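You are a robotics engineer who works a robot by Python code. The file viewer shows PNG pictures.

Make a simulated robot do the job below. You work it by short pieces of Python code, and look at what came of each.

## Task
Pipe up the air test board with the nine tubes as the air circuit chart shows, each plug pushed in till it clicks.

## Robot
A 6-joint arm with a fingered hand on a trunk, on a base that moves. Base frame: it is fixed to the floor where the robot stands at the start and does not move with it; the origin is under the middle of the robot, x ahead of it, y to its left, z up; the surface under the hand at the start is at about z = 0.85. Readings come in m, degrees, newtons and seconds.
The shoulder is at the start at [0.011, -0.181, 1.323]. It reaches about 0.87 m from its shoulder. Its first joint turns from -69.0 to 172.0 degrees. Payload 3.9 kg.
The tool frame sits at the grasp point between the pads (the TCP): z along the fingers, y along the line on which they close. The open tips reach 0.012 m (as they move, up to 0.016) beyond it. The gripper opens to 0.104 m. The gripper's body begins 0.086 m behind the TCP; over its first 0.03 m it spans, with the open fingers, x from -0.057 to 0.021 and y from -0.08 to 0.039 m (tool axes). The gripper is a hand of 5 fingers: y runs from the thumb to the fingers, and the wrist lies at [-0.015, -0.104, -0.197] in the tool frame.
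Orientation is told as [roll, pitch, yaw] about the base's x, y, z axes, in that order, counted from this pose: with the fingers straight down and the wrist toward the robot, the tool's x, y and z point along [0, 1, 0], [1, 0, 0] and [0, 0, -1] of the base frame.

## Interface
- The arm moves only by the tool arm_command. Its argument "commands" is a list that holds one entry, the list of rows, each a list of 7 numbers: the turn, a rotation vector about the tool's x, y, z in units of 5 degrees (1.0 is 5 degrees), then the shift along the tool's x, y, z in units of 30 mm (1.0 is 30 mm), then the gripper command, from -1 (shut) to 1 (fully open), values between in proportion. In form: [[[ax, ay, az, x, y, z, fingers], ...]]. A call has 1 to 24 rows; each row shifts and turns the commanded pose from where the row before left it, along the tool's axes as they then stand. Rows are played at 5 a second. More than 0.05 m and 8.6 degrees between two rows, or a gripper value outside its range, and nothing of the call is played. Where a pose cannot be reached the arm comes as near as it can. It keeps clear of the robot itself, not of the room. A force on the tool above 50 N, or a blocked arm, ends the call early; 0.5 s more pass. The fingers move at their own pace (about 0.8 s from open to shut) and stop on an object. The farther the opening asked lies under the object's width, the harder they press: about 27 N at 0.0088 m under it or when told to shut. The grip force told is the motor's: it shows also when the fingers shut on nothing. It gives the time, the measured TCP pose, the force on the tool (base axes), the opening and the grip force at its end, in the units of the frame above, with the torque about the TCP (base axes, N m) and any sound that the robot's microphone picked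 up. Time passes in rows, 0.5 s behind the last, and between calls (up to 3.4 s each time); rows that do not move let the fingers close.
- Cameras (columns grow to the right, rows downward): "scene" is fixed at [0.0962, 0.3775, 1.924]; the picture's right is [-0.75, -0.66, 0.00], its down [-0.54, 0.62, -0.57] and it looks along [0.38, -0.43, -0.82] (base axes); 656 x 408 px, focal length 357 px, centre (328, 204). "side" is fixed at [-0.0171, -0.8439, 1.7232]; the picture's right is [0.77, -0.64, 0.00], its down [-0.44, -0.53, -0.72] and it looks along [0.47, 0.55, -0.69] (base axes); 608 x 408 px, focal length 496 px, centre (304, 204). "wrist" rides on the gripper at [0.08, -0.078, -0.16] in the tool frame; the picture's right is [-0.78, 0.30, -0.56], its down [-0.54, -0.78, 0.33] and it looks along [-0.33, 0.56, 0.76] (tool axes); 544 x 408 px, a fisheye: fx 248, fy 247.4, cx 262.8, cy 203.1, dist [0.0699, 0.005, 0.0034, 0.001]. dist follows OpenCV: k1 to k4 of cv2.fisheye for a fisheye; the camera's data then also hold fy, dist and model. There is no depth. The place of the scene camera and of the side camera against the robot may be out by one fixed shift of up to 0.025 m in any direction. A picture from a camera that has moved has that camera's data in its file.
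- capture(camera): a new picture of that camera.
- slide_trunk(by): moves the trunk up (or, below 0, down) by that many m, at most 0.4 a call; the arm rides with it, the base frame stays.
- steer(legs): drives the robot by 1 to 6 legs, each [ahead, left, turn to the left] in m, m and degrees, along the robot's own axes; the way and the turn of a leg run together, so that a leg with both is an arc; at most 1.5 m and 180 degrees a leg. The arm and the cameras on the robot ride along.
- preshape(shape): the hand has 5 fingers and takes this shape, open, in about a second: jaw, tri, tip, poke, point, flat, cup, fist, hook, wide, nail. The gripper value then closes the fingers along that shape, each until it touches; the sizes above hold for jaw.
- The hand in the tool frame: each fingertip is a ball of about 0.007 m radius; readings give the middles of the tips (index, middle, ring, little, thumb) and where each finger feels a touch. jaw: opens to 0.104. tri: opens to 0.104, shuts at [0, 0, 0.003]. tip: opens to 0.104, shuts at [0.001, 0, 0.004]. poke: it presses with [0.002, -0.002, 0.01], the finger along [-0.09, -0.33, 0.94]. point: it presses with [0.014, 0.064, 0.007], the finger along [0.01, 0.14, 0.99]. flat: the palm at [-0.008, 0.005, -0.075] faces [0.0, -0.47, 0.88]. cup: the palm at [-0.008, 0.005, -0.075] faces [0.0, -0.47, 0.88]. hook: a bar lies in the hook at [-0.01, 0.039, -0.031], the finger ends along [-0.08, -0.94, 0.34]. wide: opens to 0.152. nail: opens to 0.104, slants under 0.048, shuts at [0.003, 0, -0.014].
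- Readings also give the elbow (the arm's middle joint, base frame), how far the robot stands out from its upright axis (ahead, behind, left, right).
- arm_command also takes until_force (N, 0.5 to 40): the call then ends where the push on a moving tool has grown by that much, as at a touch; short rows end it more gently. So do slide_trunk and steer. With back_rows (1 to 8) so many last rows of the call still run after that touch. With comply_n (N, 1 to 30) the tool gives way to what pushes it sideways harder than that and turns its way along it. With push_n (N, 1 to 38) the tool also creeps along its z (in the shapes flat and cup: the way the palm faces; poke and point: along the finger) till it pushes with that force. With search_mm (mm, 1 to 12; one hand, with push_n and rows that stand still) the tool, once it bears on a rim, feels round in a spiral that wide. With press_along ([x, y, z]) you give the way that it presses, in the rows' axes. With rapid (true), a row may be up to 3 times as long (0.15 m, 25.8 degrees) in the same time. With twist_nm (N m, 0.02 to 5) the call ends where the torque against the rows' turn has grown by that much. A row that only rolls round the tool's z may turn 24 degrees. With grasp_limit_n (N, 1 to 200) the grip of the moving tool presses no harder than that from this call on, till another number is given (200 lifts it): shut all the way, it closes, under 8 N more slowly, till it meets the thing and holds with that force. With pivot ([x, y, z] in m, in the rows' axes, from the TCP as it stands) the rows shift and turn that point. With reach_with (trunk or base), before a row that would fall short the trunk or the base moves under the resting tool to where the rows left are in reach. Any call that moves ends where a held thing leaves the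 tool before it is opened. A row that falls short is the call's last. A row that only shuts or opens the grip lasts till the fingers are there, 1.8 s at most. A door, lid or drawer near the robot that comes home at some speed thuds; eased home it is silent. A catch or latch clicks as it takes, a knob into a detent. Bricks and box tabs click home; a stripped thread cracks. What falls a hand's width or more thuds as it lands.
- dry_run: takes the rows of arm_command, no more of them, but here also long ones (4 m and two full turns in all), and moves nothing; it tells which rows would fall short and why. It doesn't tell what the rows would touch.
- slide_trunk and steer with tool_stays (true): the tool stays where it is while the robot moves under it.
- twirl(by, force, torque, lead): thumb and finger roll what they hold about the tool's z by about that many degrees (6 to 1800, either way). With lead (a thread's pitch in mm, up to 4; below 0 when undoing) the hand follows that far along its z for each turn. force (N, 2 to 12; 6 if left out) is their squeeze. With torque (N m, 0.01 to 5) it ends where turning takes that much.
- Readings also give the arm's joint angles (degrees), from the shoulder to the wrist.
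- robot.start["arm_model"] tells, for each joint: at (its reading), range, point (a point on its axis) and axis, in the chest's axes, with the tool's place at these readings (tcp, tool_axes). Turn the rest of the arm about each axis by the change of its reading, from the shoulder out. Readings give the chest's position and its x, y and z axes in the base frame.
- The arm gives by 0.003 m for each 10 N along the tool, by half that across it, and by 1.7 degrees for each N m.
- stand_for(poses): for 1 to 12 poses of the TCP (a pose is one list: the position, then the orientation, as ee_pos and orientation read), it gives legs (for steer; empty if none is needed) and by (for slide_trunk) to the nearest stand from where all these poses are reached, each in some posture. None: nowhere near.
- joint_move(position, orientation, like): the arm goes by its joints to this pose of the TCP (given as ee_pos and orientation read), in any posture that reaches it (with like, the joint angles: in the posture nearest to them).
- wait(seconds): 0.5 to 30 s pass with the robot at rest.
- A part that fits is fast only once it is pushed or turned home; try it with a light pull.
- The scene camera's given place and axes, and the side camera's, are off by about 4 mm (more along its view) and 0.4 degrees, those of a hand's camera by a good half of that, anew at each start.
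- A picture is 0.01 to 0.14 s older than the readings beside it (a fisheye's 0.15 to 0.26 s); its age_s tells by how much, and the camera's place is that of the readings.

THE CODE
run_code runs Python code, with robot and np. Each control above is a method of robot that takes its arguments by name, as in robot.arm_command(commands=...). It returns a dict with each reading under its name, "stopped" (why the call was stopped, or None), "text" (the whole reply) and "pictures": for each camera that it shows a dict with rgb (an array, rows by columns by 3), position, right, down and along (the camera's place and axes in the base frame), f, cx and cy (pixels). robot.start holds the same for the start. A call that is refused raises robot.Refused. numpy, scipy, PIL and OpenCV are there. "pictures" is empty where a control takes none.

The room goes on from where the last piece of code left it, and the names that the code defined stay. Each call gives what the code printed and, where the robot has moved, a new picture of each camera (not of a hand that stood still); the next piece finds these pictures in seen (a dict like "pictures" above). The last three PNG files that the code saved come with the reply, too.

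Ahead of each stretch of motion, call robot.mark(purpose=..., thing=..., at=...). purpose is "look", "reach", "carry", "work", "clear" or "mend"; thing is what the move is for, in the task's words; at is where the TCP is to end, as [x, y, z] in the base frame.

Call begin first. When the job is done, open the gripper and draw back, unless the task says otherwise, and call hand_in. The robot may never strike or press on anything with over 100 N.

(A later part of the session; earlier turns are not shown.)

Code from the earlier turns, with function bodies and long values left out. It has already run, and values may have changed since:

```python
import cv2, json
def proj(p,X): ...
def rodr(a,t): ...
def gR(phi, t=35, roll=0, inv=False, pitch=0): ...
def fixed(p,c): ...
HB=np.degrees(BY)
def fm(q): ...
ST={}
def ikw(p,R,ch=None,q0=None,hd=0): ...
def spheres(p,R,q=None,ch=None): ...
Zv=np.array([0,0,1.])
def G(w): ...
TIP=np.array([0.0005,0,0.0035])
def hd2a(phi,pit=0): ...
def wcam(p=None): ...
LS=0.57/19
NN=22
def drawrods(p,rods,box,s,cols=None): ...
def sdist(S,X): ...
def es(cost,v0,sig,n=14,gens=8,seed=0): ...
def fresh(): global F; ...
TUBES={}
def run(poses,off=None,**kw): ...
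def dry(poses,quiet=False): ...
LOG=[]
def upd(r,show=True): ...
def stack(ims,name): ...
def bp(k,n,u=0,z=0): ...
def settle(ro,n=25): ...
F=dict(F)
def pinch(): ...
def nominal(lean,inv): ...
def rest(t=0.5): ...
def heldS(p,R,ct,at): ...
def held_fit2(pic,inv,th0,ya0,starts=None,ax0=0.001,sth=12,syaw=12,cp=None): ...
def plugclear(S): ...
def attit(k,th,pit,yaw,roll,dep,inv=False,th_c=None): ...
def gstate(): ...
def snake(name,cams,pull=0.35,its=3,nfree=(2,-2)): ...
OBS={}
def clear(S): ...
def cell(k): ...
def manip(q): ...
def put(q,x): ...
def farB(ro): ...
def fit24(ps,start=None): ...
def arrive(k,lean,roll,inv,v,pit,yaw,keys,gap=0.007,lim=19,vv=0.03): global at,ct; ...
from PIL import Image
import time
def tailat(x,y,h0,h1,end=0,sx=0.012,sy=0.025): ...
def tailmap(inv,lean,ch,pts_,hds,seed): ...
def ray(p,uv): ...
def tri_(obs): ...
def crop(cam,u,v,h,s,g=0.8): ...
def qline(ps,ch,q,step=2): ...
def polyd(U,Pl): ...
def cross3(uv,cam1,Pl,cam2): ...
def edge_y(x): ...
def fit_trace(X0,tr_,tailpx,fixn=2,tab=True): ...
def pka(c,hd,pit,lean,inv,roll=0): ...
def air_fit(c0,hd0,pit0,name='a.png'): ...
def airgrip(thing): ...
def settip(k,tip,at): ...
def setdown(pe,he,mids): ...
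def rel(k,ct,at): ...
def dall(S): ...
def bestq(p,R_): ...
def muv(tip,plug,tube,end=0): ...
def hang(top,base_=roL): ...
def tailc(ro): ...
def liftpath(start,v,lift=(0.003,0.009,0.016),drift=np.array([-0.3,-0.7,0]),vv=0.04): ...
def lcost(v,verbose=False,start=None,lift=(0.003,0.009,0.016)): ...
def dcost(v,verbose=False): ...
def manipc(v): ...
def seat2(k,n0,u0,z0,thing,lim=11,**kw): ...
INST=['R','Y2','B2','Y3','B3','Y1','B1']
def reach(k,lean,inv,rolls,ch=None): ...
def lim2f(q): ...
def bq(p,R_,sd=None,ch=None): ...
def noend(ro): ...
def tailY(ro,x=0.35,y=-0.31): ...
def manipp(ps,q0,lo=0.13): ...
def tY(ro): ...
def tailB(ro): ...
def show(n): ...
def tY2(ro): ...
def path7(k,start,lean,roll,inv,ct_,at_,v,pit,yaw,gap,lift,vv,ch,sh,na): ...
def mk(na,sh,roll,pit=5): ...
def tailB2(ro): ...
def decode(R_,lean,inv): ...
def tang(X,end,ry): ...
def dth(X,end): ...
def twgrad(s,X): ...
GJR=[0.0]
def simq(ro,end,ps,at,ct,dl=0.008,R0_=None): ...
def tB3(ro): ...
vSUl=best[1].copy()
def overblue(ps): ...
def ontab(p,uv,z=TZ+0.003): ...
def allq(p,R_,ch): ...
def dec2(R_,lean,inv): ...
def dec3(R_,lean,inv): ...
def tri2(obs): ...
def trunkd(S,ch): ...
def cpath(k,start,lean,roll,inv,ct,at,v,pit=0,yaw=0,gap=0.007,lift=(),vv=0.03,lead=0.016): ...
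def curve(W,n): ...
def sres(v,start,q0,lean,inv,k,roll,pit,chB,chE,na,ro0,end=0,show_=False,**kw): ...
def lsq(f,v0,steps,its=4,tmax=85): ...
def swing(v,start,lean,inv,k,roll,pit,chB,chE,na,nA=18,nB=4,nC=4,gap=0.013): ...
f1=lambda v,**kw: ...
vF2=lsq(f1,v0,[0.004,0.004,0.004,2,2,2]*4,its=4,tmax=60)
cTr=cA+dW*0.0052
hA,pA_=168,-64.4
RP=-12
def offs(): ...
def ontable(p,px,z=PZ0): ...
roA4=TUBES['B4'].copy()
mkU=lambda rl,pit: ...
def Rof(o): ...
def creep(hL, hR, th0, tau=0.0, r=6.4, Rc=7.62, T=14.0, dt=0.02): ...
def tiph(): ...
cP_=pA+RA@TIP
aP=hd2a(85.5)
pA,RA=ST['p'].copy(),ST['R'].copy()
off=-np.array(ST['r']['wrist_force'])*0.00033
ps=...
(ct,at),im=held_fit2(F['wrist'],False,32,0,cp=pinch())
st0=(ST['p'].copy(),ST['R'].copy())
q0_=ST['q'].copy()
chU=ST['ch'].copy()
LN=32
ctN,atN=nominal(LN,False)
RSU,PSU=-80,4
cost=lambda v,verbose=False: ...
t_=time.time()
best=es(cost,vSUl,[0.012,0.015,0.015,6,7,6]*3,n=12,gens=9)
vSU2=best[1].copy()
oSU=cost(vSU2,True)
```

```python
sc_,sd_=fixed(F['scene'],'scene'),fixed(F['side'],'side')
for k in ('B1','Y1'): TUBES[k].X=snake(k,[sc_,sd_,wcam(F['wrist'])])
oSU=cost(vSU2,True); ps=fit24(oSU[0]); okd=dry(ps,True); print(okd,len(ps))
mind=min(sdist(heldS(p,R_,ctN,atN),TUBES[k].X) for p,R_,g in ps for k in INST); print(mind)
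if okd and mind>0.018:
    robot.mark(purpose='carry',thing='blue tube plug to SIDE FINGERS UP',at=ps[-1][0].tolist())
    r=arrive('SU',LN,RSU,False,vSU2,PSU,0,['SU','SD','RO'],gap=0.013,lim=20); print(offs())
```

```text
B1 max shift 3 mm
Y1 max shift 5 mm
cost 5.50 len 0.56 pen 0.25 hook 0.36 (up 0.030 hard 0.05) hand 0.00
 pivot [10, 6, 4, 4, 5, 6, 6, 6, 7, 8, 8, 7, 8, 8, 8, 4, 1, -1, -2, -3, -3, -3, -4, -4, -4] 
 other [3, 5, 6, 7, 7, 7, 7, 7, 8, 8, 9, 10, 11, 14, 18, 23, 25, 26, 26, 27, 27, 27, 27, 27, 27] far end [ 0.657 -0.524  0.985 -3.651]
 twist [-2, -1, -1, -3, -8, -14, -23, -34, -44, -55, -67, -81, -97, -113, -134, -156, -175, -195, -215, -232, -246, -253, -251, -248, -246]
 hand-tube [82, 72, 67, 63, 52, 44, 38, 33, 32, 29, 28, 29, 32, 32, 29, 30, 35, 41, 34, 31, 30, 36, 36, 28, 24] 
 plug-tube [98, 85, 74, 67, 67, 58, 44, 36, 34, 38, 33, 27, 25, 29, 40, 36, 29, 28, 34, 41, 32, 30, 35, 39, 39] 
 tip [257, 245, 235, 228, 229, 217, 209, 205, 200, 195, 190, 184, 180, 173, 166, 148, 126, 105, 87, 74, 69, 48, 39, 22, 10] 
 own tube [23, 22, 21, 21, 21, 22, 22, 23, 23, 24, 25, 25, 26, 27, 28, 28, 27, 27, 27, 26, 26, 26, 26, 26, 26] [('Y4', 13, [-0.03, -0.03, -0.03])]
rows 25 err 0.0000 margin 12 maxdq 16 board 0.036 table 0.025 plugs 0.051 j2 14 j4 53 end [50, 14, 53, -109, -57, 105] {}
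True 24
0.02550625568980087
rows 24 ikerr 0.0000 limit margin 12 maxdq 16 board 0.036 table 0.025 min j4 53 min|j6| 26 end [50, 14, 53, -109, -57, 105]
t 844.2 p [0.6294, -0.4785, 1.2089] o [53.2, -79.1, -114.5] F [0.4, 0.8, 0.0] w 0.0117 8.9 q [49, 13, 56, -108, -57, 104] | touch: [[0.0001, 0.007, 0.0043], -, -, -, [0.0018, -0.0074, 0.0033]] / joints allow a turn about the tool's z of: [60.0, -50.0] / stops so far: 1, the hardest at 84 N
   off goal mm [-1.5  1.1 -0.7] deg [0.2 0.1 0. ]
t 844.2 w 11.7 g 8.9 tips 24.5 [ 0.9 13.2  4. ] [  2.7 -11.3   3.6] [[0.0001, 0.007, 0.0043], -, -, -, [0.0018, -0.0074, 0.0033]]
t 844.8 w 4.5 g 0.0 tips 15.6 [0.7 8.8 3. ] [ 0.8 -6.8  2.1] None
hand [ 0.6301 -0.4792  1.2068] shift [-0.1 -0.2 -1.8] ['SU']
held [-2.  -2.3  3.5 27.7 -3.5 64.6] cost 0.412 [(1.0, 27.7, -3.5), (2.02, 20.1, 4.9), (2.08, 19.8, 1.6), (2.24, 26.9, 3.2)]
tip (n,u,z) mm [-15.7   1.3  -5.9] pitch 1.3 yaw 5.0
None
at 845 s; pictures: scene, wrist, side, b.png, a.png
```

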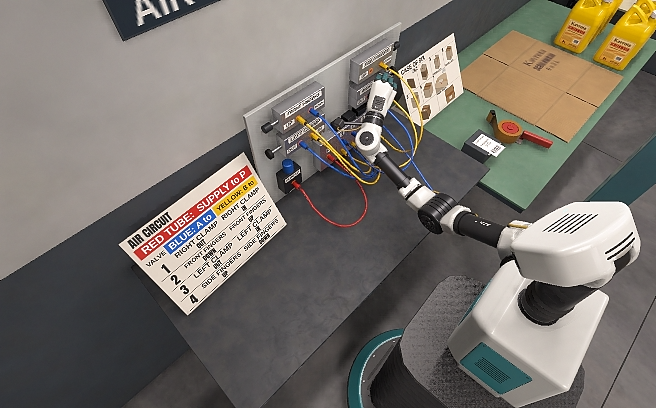

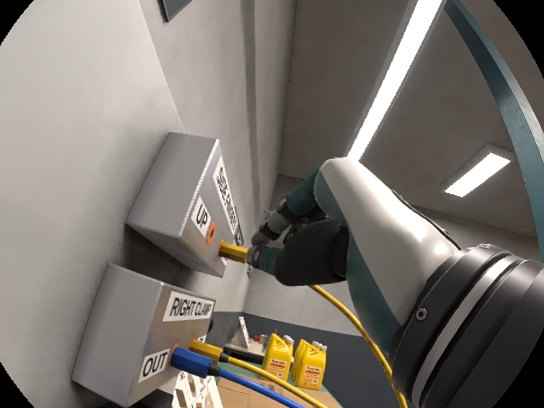

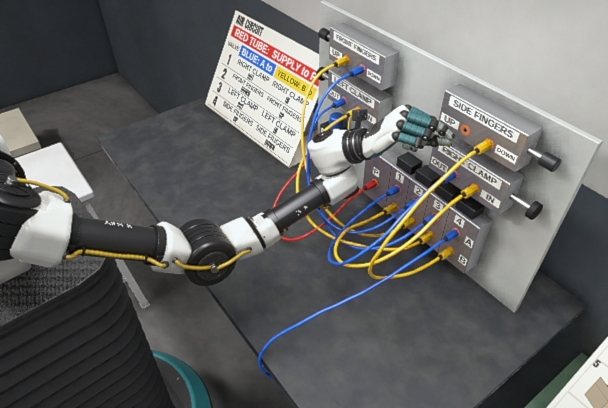

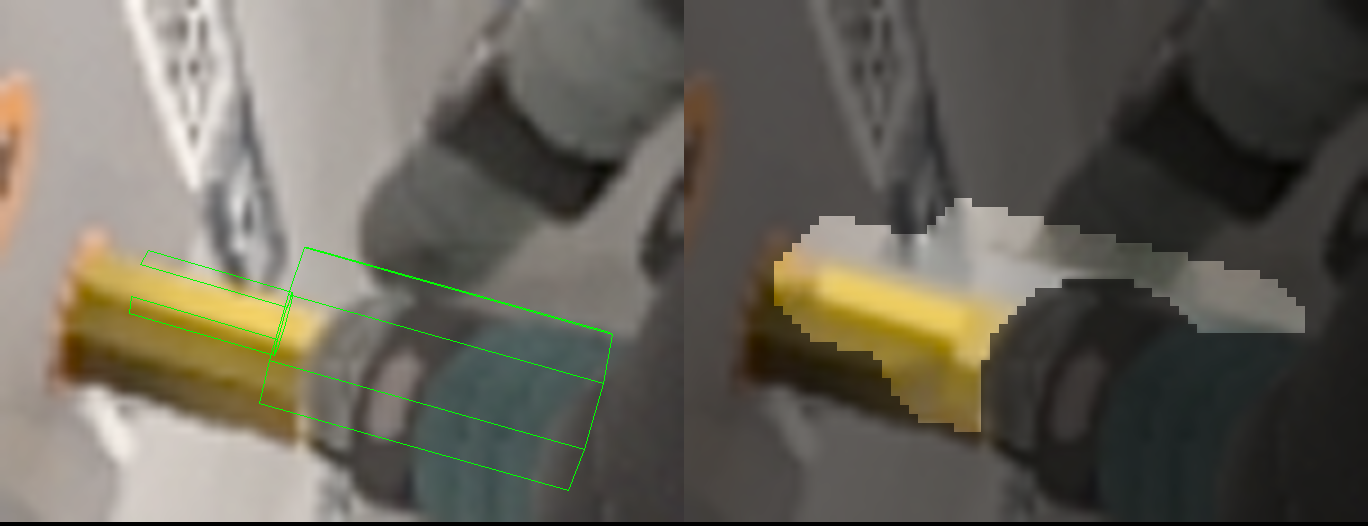

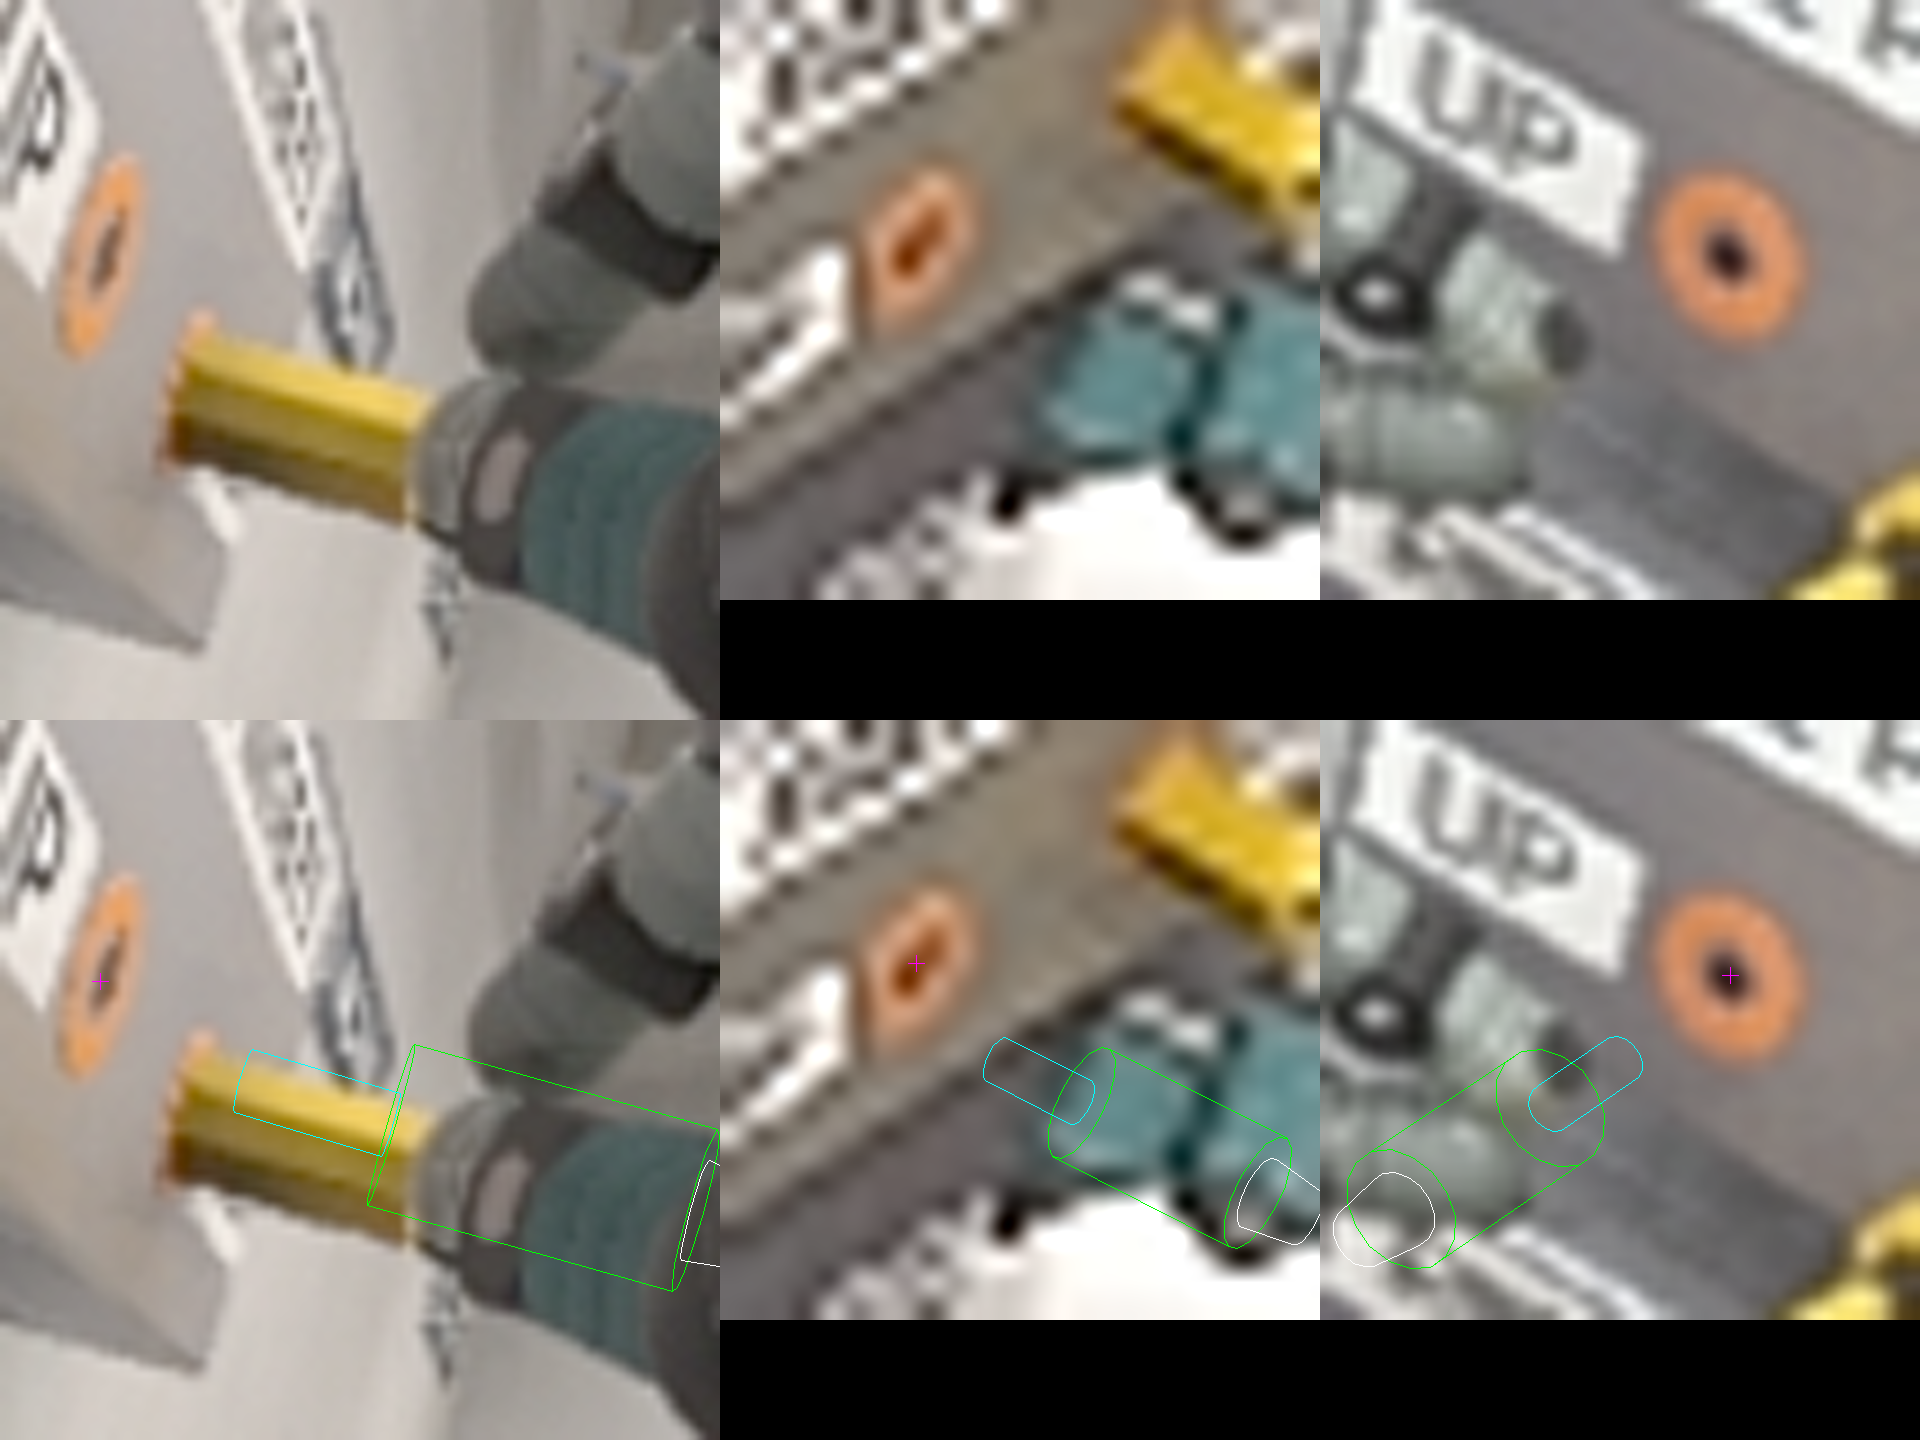

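```python
print(LOG[-2]['text'][:600]); print(LOG[-1]['text'][:600])
r=upd(robot.wait(seconds=2)); fresh(); sc_,sd_=fixed(F['scene'],'scene'),fixed(F['side'],'side')
Image.fromarray(F['side']['rgb'][200:408,200:500]).resize((1200,832),Image.LANCZOS).save('a.png'); Image.fromarray(F['scene']['rgb'][90:290,350:560]).resize((1050,1000),Image.LANCZOS).save('b.png')
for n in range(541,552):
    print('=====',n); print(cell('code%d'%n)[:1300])
```

```text
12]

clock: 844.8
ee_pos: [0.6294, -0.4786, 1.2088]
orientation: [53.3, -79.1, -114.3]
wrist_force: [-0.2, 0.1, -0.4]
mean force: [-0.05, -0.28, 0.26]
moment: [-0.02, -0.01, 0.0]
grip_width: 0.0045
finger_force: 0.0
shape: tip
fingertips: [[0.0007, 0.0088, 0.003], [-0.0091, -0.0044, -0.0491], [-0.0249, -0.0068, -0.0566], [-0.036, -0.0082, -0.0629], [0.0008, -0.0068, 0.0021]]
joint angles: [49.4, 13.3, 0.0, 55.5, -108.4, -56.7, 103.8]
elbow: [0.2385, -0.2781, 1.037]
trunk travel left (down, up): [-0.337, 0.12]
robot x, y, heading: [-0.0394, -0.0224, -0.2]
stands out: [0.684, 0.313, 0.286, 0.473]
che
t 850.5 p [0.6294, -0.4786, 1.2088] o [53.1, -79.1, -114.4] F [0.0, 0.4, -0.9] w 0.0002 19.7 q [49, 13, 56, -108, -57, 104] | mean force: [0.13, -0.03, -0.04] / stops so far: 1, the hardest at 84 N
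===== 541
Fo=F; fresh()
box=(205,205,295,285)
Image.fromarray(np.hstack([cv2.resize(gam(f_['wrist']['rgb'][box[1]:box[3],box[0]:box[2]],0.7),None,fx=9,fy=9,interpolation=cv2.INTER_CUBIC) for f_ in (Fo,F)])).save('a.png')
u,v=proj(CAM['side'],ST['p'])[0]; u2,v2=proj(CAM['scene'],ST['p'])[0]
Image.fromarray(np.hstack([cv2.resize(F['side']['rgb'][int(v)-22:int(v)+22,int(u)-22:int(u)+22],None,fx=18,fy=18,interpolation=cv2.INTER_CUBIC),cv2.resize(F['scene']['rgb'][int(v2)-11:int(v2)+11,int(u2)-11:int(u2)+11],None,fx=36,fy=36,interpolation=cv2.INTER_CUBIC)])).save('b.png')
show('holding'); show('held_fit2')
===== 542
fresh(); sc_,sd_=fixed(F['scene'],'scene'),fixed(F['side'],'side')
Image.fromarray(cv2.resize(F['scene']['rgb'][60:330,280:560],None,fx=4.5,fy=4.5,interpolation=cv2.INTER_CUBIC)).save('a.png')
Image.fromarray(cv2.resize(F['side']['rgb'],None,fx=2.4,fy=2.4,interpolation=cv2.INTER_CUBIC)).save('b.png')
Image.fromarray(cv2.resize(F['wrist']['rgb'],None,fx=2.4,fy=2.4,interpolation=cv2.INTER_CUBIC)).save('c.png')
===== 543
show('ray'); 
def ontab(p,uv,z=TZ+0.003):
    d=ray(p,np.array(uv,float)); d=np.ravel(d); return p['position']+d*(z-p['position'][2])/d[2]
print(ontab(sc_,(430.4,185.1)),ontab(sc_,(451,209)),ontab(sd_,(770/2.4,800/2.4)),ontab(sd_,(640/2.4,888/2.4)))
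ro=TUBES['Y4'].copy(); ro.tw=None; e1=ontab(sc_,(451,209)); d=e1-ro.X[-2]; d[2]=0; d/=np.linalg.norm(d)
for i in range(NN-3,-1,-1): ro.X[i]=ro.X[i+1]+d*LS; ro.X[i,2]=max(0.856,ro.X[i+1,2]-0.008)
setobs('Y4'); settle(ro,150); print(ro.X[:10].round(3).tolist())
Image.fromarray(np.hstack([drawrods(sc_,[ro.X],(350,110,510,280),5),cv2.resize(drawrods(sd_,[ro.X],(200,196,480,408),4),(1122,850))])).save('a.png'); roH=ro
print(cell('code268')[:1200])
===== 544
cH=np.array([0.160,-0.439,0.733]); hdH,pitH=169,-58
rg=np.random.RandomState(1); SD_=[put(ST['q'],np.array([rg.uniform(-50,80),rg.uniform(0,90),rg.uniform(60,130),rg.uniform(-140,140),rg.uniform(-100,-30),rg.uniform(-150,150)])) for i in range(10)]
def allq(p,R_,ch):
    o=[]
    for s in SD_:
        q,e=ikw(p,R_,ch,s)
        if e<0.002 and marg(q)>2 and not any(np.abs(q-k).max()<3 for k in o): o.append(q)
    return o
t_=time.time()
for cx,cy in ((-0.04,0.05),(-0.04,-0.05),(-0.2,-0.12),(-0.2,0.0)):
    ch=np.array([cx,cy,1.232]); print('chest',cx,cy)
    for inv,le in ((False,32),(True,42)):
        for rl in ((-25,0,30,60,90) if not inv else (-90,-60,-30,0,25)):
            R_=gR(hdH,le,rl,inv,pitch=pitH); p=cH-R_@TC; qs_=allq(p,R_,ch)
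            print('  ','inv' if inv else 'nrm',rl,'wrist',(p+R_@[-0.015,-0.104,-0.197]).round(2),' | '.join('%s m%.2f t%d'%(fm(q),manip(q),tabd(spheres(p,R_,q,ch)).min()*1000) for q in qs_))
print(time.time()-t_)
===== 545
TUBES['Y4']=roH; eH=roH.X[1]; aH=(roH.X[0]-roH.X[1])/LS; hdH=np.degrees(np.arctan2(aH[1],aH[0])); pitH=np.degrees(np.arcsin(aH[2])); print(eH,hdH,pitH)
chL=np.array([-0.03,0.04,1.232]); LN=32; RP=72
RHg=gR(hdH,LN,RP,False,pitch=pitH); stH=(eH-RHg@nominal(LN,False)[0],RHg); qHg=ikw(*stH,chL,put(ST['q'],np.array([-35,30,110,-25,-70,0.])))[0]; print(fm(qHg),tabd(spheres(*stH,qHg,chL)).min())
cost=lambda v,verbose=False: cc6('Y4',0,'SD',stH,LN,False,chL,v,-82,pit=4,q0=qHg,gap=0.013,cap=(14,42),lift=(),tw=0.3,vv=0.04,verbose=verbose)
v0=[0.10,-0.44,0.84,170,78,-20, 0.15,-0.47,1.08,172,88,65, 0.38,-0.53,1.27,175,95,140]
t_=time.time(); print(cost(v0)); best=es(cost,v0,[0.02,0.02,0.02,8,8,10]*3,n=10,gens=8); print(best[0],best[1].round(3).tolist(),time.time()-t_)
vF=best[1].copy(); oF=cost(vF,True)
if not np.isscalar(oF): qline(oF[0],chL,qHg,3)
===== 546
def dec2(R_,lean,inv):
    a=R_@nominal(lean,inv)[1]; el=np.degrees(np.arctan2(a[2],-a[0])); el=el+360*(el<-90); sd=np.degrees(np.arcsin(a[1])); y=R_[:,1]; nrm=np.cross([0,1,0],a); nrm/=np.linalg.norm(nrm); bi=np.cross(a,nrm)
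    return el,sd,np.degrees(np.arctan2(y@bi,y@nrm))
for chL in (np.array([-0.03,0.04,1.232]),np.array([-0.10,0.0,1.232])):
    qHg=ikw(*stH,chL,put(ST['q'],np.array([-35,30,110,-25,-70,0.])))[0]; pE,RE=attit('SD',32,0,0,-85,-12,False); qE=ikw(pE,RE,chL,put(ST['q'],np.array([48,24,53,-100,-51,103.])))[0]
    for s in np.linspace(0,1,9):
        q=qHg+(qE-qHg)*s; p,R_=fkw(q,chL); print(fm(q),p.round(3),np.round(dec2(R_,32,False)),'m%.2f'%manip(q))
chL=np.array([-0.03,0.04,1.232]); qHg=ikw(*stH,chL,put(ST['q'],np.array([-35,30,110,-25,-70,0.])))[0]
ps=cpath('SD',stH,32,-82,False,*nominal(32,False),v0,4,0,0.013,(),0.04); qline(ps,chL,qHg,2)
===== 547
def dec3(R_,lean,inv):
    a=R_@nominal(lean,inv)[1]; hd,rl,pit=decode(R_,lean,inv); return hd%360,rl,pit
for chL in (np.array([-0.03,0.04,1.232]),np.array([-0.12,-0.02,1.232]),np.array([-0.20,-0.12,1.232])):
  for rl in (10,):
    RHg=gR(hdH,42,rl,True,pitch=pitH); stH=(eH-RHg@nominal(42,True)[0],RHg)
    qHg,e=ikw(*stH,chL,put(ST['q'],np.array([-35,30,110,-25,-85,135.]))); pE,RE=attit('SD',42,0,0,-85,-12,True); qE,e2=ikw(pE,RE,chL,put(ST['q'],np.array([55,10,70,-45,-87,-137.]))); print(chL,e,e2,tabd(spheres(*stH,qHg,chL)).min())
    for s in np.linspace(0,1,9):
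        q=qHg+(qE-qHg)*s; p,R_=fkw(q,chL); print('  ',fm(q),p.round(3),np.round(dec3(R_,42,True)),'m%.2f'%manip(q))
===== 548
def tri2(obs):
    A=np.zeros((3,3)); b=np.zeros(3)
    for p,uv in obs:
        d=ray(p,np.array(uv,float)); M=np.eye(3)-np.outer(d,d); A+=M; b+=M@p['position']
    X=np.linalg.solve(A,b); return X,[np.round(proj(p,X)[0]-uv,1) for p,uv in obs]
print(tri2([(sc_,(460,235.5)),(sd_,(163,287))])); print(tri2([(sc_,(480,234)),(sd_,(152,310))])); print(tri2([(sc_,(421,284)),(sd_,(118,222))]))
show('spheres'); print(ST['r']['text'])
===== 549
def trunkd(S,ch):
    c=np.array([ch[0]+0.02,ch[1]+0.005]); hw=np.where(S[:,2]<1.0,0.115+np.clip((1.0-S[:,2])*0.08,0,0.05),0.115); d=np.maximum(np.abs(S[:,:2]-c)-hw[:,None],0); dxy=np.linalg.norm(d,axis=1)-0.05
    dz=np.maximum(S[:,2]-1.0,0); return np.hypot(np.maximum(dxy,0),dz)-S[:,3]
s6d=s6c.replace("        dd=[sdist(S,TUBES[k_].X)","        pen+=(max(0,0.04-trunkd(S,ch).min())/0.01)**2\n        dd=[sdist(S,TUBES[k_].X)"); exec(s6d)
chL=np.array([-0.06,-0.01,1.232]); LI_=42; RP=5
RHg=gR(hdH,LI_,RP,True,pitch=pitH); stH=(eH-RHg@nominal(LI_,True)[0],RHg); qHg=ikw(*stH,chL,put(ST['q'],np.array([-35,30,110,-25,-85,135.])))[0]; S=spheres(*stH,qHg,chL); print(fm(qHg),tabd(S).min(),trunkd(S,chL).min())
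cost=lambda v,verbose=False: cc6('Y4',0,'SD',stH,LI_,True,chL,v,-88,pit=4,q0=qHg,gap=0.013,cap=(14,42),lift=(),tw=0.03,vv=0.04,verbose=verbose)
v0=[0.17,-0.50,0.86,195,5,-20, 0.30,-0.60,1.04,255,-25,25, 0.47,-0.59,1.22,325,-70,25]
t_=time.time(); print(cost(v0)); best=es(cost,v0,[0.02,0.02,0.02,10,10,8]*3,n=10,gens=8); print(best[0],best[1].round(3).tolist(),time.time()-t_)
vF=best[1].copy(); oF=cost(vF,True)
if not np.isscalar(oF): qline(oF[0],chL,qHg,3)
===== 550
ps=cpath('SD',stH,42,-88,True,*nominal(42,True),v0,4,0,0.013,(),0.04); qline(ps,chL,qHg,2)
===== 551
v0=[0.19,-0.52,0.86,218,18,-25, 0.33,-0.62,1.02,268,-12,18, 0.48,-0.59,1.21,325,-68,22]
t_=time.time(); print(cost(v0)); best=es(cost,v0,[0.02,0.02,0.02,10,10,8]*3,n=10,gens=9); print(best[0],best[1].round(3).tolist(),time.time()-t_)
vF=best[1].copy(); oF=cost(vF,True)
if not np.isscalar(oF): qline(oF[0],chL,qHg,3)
at 850 s; pictures: scene, wrist, side, a.png, b.png
```

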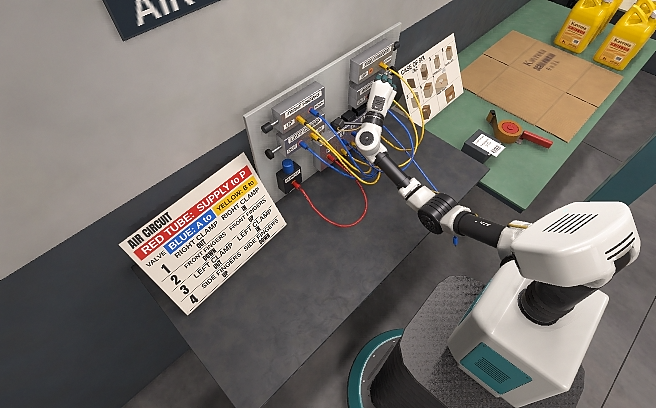

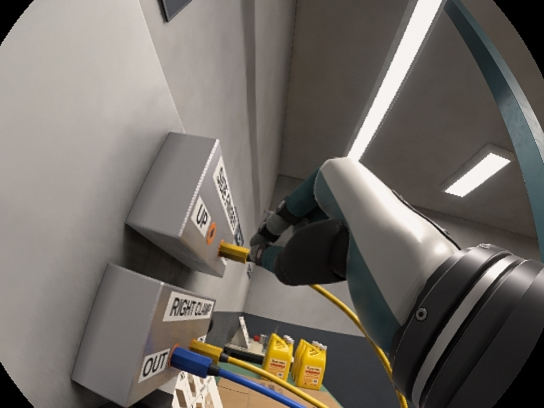

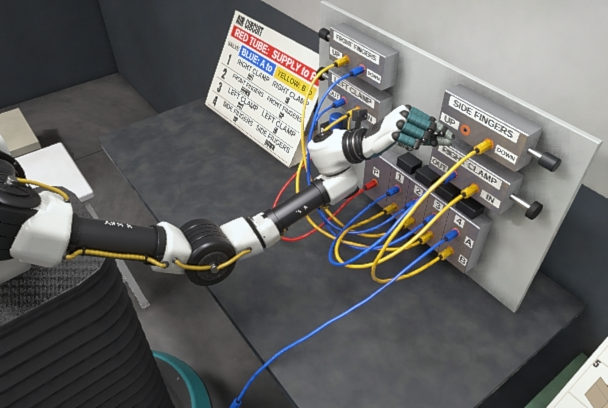

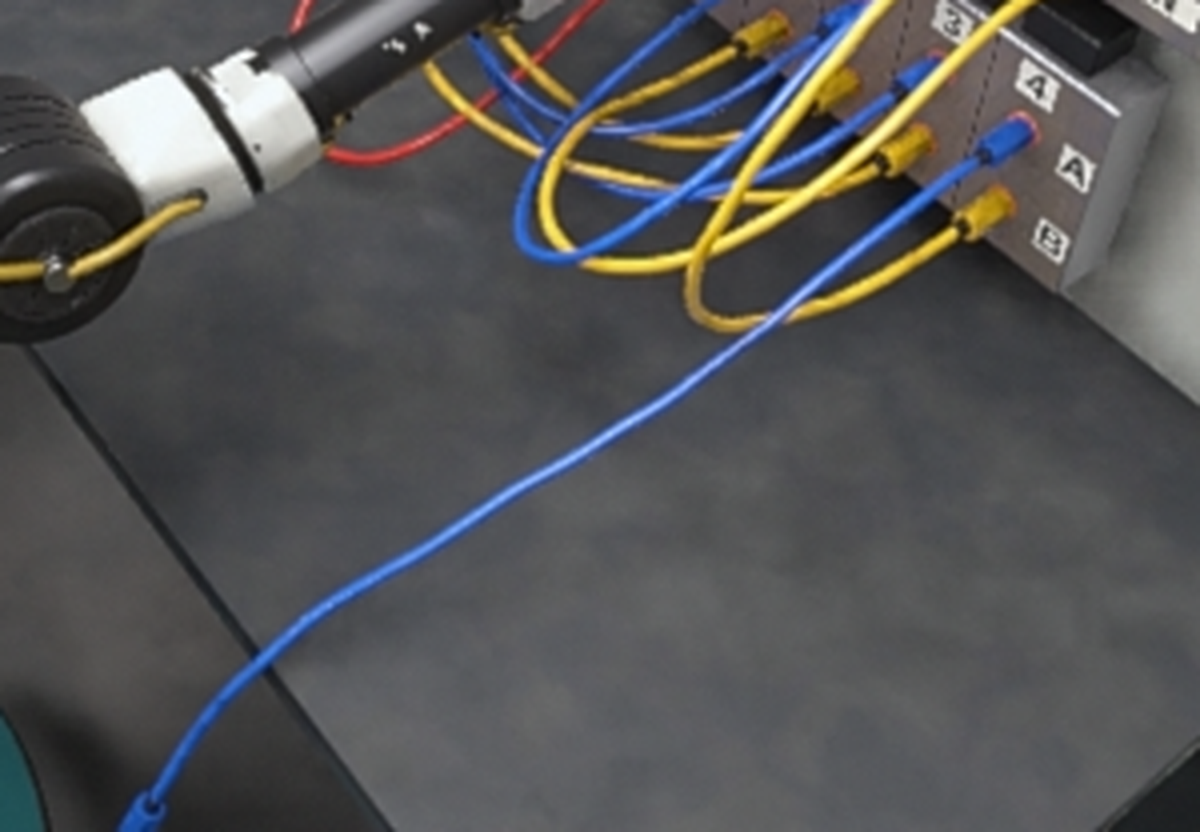

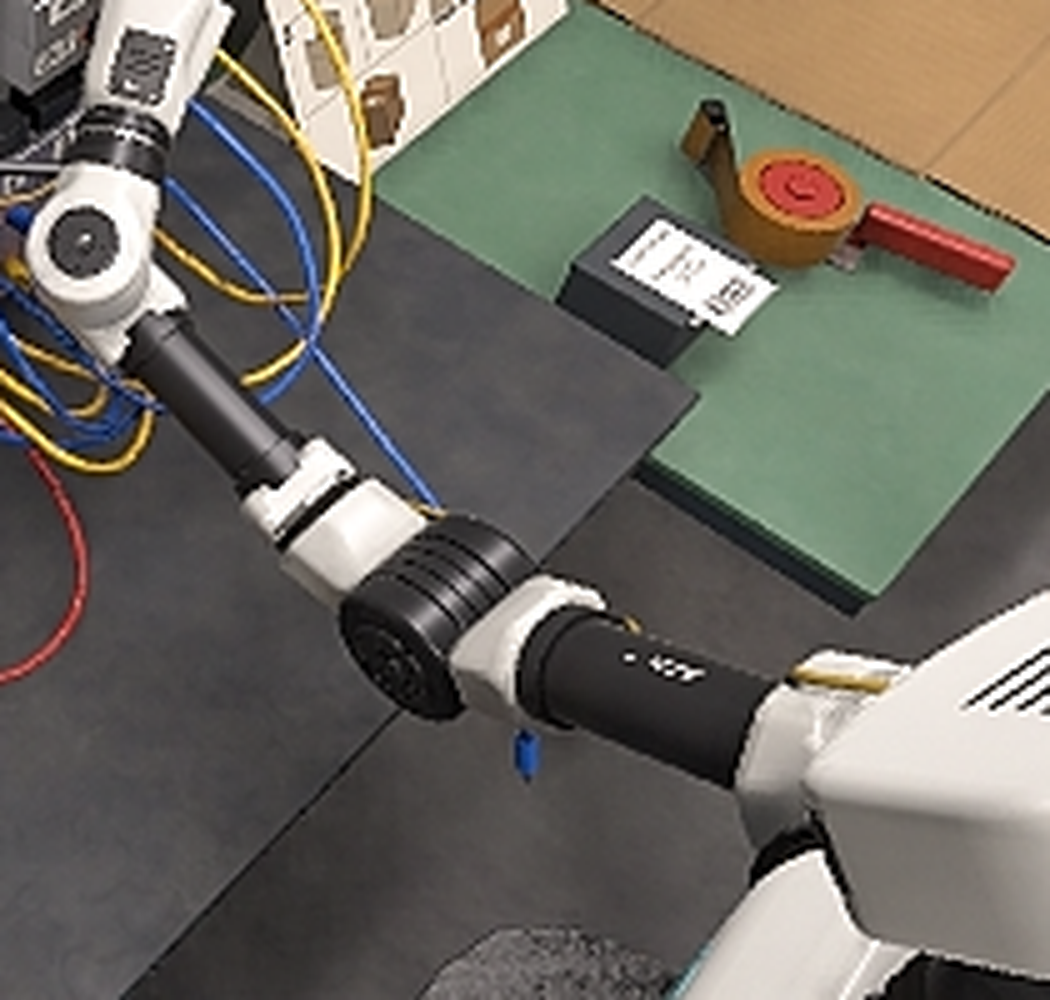

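```python
ro=TUBES['B4'].copy(); ro.tw=None; e1=ontab(sd_,(266,365)); print('edge',e1); d=e1-ro.X[-2]; d[2]=0; d/=np.linalg.norm(d)
for i in range(NN-3,-1,-1): ro.X[i]=ro.X[i+1]+d*LS; ro.X[i,2]=max(0.856,ro.X[i+1,2]-0.012)
OBS.clear(); settle(ro,150); print(ro.X[:10].round(3).tolist()); TUBES['B4']=ro; roH=ro.copy()
Xh=snake('B4',[sc_,sd_],nfree=(0,-2)); print(Xh[:8].round(3).tolist()); TUBES['B4'].X=Xh
Image.fromarray(np.hstack([cv2.resize(F['scene']['rgb'][225:257,440:472],None,fx=24,fy=24,interpolation=cv2.INTER_CUBIC),cv2.resize(F['side']['rgb'][376:408,220:252],None,fx=24,fy=24,interpolation=cv2.INTER_CUBIC)])).save('a.png')
Image.fromarray(np.hstack([drawrods(sc_,[Xh],(370,100,490,260),5),cv2.resize(drawrods(sd_,[Xh],(200,208,480,408),4),(1120,800))])).save('b.png')
```

```text
edge [ 0.2433 -0.447   0.8543]
[[0.181, -0.432, 0.699], [0.194, -0.435, 0.726], [0.206, -0.438, 0.753], [0.219, -0.441, 0.78], [0.233, -0.445, 0.807], [0.25, -0.449, 0.831], [0.269, -0.454, 0.854], [0.292, -0.459, 0.872], [0.318, -0.466, 0.886], [0.345, -0.472, 0.897]]
B4 max shift 24 mm
[[0.165, -0.427, 0.715], [0.178, -0.428, 0.743], [0.192, -0.43, 0.769], [0.208, -0.432, 0.794], [0.225, -0.436, 0.818], [0.244, -0.441, 0.841], [0.266, -0.448, 0.861], [0.291, -0.455, 0.876]]
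at 850 s; pictures: a.png, b.png
```

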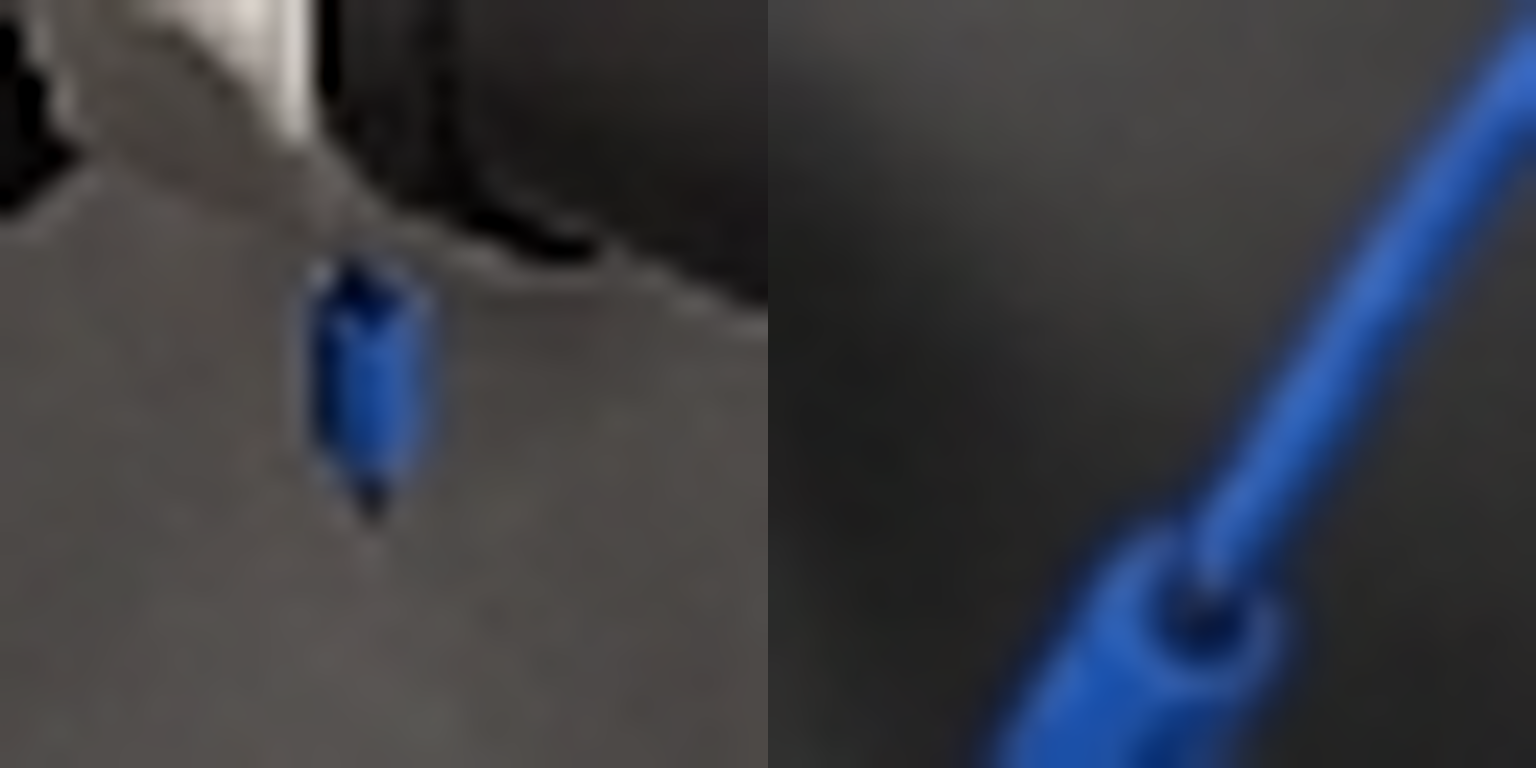

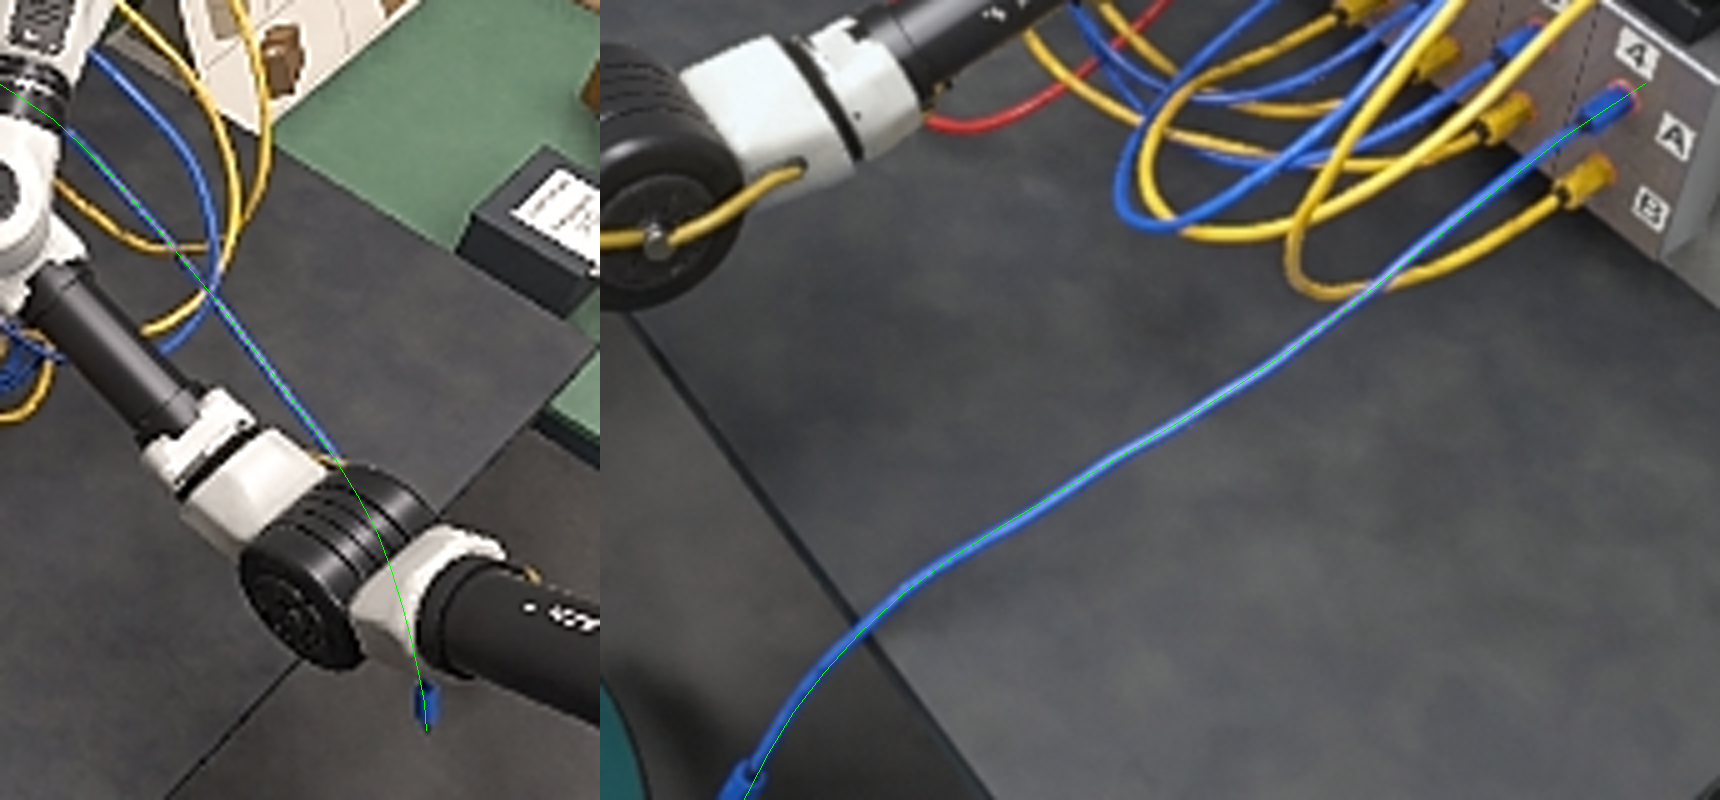

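```python
Fo=F; fresh(); print(np.abs(F['side']['rgb'][380:408,225:255].astype(int)-Fo['side']['rgb'][380:408,225:255]).mean(),np.abs(F['side']['rgb'][380:408,325:355].astype(int)-Fo['side']['rgb'][380:408,325:355]).mean())
Xr,res_=tri2([(sc_,(455.2,237.7)),(sd_,(237.9,401.75))]); print(Xr,res_)
print('yellow was',cTr,hA,pA_,RP,vF2.round(3).tolist())
hdH,pitH=171,-63; aH=hd2a(hdH,pitH); cH=Xr+aH*0.0139; print(cH,proj(sc_,cH+aH*0.0139)[0],proj(sc_,cH+aH*0.027)[0])
Xh2=Xh.copy(); dd=cH-Xh[1]; Xh2[:7]+=dd*np.array([1,1,0.85,0.65,0.45,0.25,0.1])[:,None]; Xh2[0]=cH+aH*LS; TUBES['B4'].X=Xh2; roH=TUBES['B4']
for ch in (ST['ch'],np.array([-0.07,0.01,ST['ch'][2]]),np.array([-0.07,0.035,ST['ch'][2]]),np.array([-0.10,0.0,ST['ch'][2]])):
    o=[]
    for rl in (-30,-15,0,15):
        p,R_=pka(cH,hdH,pitH,42,True,rl); q,e=ikw(p,R_,ch,put(ST['q'],np.array([-27,18,107,-33,-87,135.]))); S=spheres(p,R_,q,ch); o.append('%d %s m%.2f tr%d tab%d'%(rl,fm(q),manip(q),trunkd(S,ch).min()*1000,clear(S)[1]*1000))
    print(ch.round(3),' | '.join(o)); o=[]
    for rl in (-95,-88,-78):
        p,R_=attit('SU',42,0,0,rl,5,True); q,e=ikw(p,R_,ch,put(ST['q'],np.array([70,14,59,-25,-85,-146.]))); S=spheres(p,R_,q,ch); d={n:int(sdist(S,TUBES[n].X)*1000) for n in INST}; m=min(d,key=d.get); o.append('%d %s m%.2f b%d p%d %s %d'%(rl,fm(q),manip(q),clear(S)[0]*1000,plugclear(S)*1000,m,d[m]))
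    print('     SU',' | '.join(o))
```

```text
0.7837301587301587 0.7857142857142857
[ 0.1813 -0.4288  0.7583] [array([-0., -0.]), array([-0.1,  0.1])]
yellow was [ 0.1606 -0.4435  0.7356] 168 -64.4 -12 [0.122, -0.477, 0.817, 213.378, 17.136, -14.992, 0.184, -0.548, 0.999, 242.8, 9.639, 66.68, 0.307, -0.545, 1.15, 297.544, -49.783, 84.841, 0.479, -0.52, 1.203, 355.068, -102.037, 41.115]
[ 0.1751 -0.4278  0.7459] [455.889  243.1773] [456.2296 245.7361]
[-0.057 -0.024  1.233] -30 [-65, 62, 119, -18, -44, 155] m0.06 tr142 tab63 | -15 [-49, 36, 123, -16, -64, 131] m0.22 tr68 tab69 | 0 [-38, 19, 120, -28, -77, 125] m0.32 tr22 tab69 | 15 [-30, 9, 114, -41, -86, 127] m0.39 tr-4 tab49
     SU -95 [68, 7, 57, -37, -81, -144] m0.32 b12 p47 B3 43 | -88 [71, 8, 57, -31, -85, -143] m0.31 b12 p50 Y4 55 | -78 [75, 9, 55, -22, -90, -140] m0.30 b12 p52 Y4 57
[-0.07   0.01   1.233] -30 [-66, 69, 114, -18, -39, 163] m0.03 tr178 tab63 | -15 [-51, 47, 120, -11, -61, 140] m0.17 tr109 tab69 | 0 [-38, 28, 118, -21, -77, 130] m0.29 tr59 tab69 | 15 [-28, 17, 112, -33, -88, 130] m0.37 tr32 tab49
     SU -95 [72, 10, 49, -35, -76, -143] m0.27 b12 p47 B3 43 | -88 [75, 11, 48, -29, -79, -142] m0.26 b12 p50 Y4 55 | -78 [79, 12, 45, -20, -83, -140] m0.23 b12 p52 Y4 57
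[-0.07   0.035  1.233] -30 [-66, 82, 107, -28, -37, 172] m0.03 tr217 tab63 | -15 [-56, 57, 117, -10, -57, 150] m0.12 tr142 tab69 | 0 [-40, 36, 117, -16, -75, 136] m0.26 tr86 tab69 | 15 [-29, 23, 111, -28, -87, 133] m0.35 tr59 tab49
     SU -95 [73, 12, 46, -33, -74, -144] m0.25 b12 p47 B3 43 | -88 [76, 13, 44, -27, -77, -143] m0.24 b12 p50 Y4 55 | -78 [81, 14, 41, -19, -80, -141] m0.21 b12 p52 Y4 57
[-0.1    0.     1.233] -30 [-55, 61, 116, -6, -43, 144] m0.09 tr156 tab63 | -15 [-41, 39, 119, -10, -65, 128] m0.23 tr91 tab69 | 0 [-31, 24, 116, -23, -79, 124] m0.33 tr54 tab69 | 15 [-22, 13, 109, -36, -89, 126] m0.40 tr22 tab49
     SU -95 [79, 8, 33, -39, -69, -137] m0.18 b12 p47 B3 43 | -88 [83, 9, 31, -32, -72, -137] m0.16 b12 p50 Y4 55 | -78 [88, 10, 25, -23, -73, -135] m0.12 b12 p52 Y4 57
at 850 s; pictures: none, as the robot has not moved
```

```python
def transport(X,v):
    T=np.diff(X[::-1],axis=0); T/=np.linalg.norm(T,axis=1)[:,None]; v=v-T[0]*(v@T[0]); v/=np.linalg.norm(v)
    for a,b in zip(T[:-1],T[1:]):
        ax=np.cross(a,b); s=np.linalg.norm(ax)
        if s>1e-9: v=rodr(ax/s,np.arctan2(s,a@b))@v
    return v,T[-1]
def rollof(v,a):
    hd=np.degrees(np.arctan2(a[1],a[0])); pit=np.degrees(np.arcsin(a[2])); y0=gR(hd,42,0,True,pitch=pit)[:,1]; return np.degrees(np.arctan2(np.cross(y0,v)@a,y0@v))
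yA=gR(HB,42,35,True)[:,1]
vt,at_=transport(roA4.X,yA); rt=rollof(vt,at_); vh,ah=transport(roH.X,yA); rh=rollof(vh,ah); print('table %.1f (mod45 %.1f; seen about 21-24) hanging %.1f (mod45 %.1f)'%(rt,rt%45,rh,rh%45))
# twist of the inverted route: hanging grip roll RP -> SU roll -88
Xs=oSU[1].X; vs,as_=transport(Xs,yA); rs_=rollof(vs,as_); print('untwisted roll at SU for a grip at hanging roll -12:',(rs_+(-12-rh)+180)%360-180)
```

```text
table 120.9 (mod45 30.9; seen about 21-24) hanging 147.0 (mod45 12.0)
untwisted roll at SU for a grip at hanging roll -12: 128.78137624575515
at 850 s; pictures: none, as the robot has not moved
```

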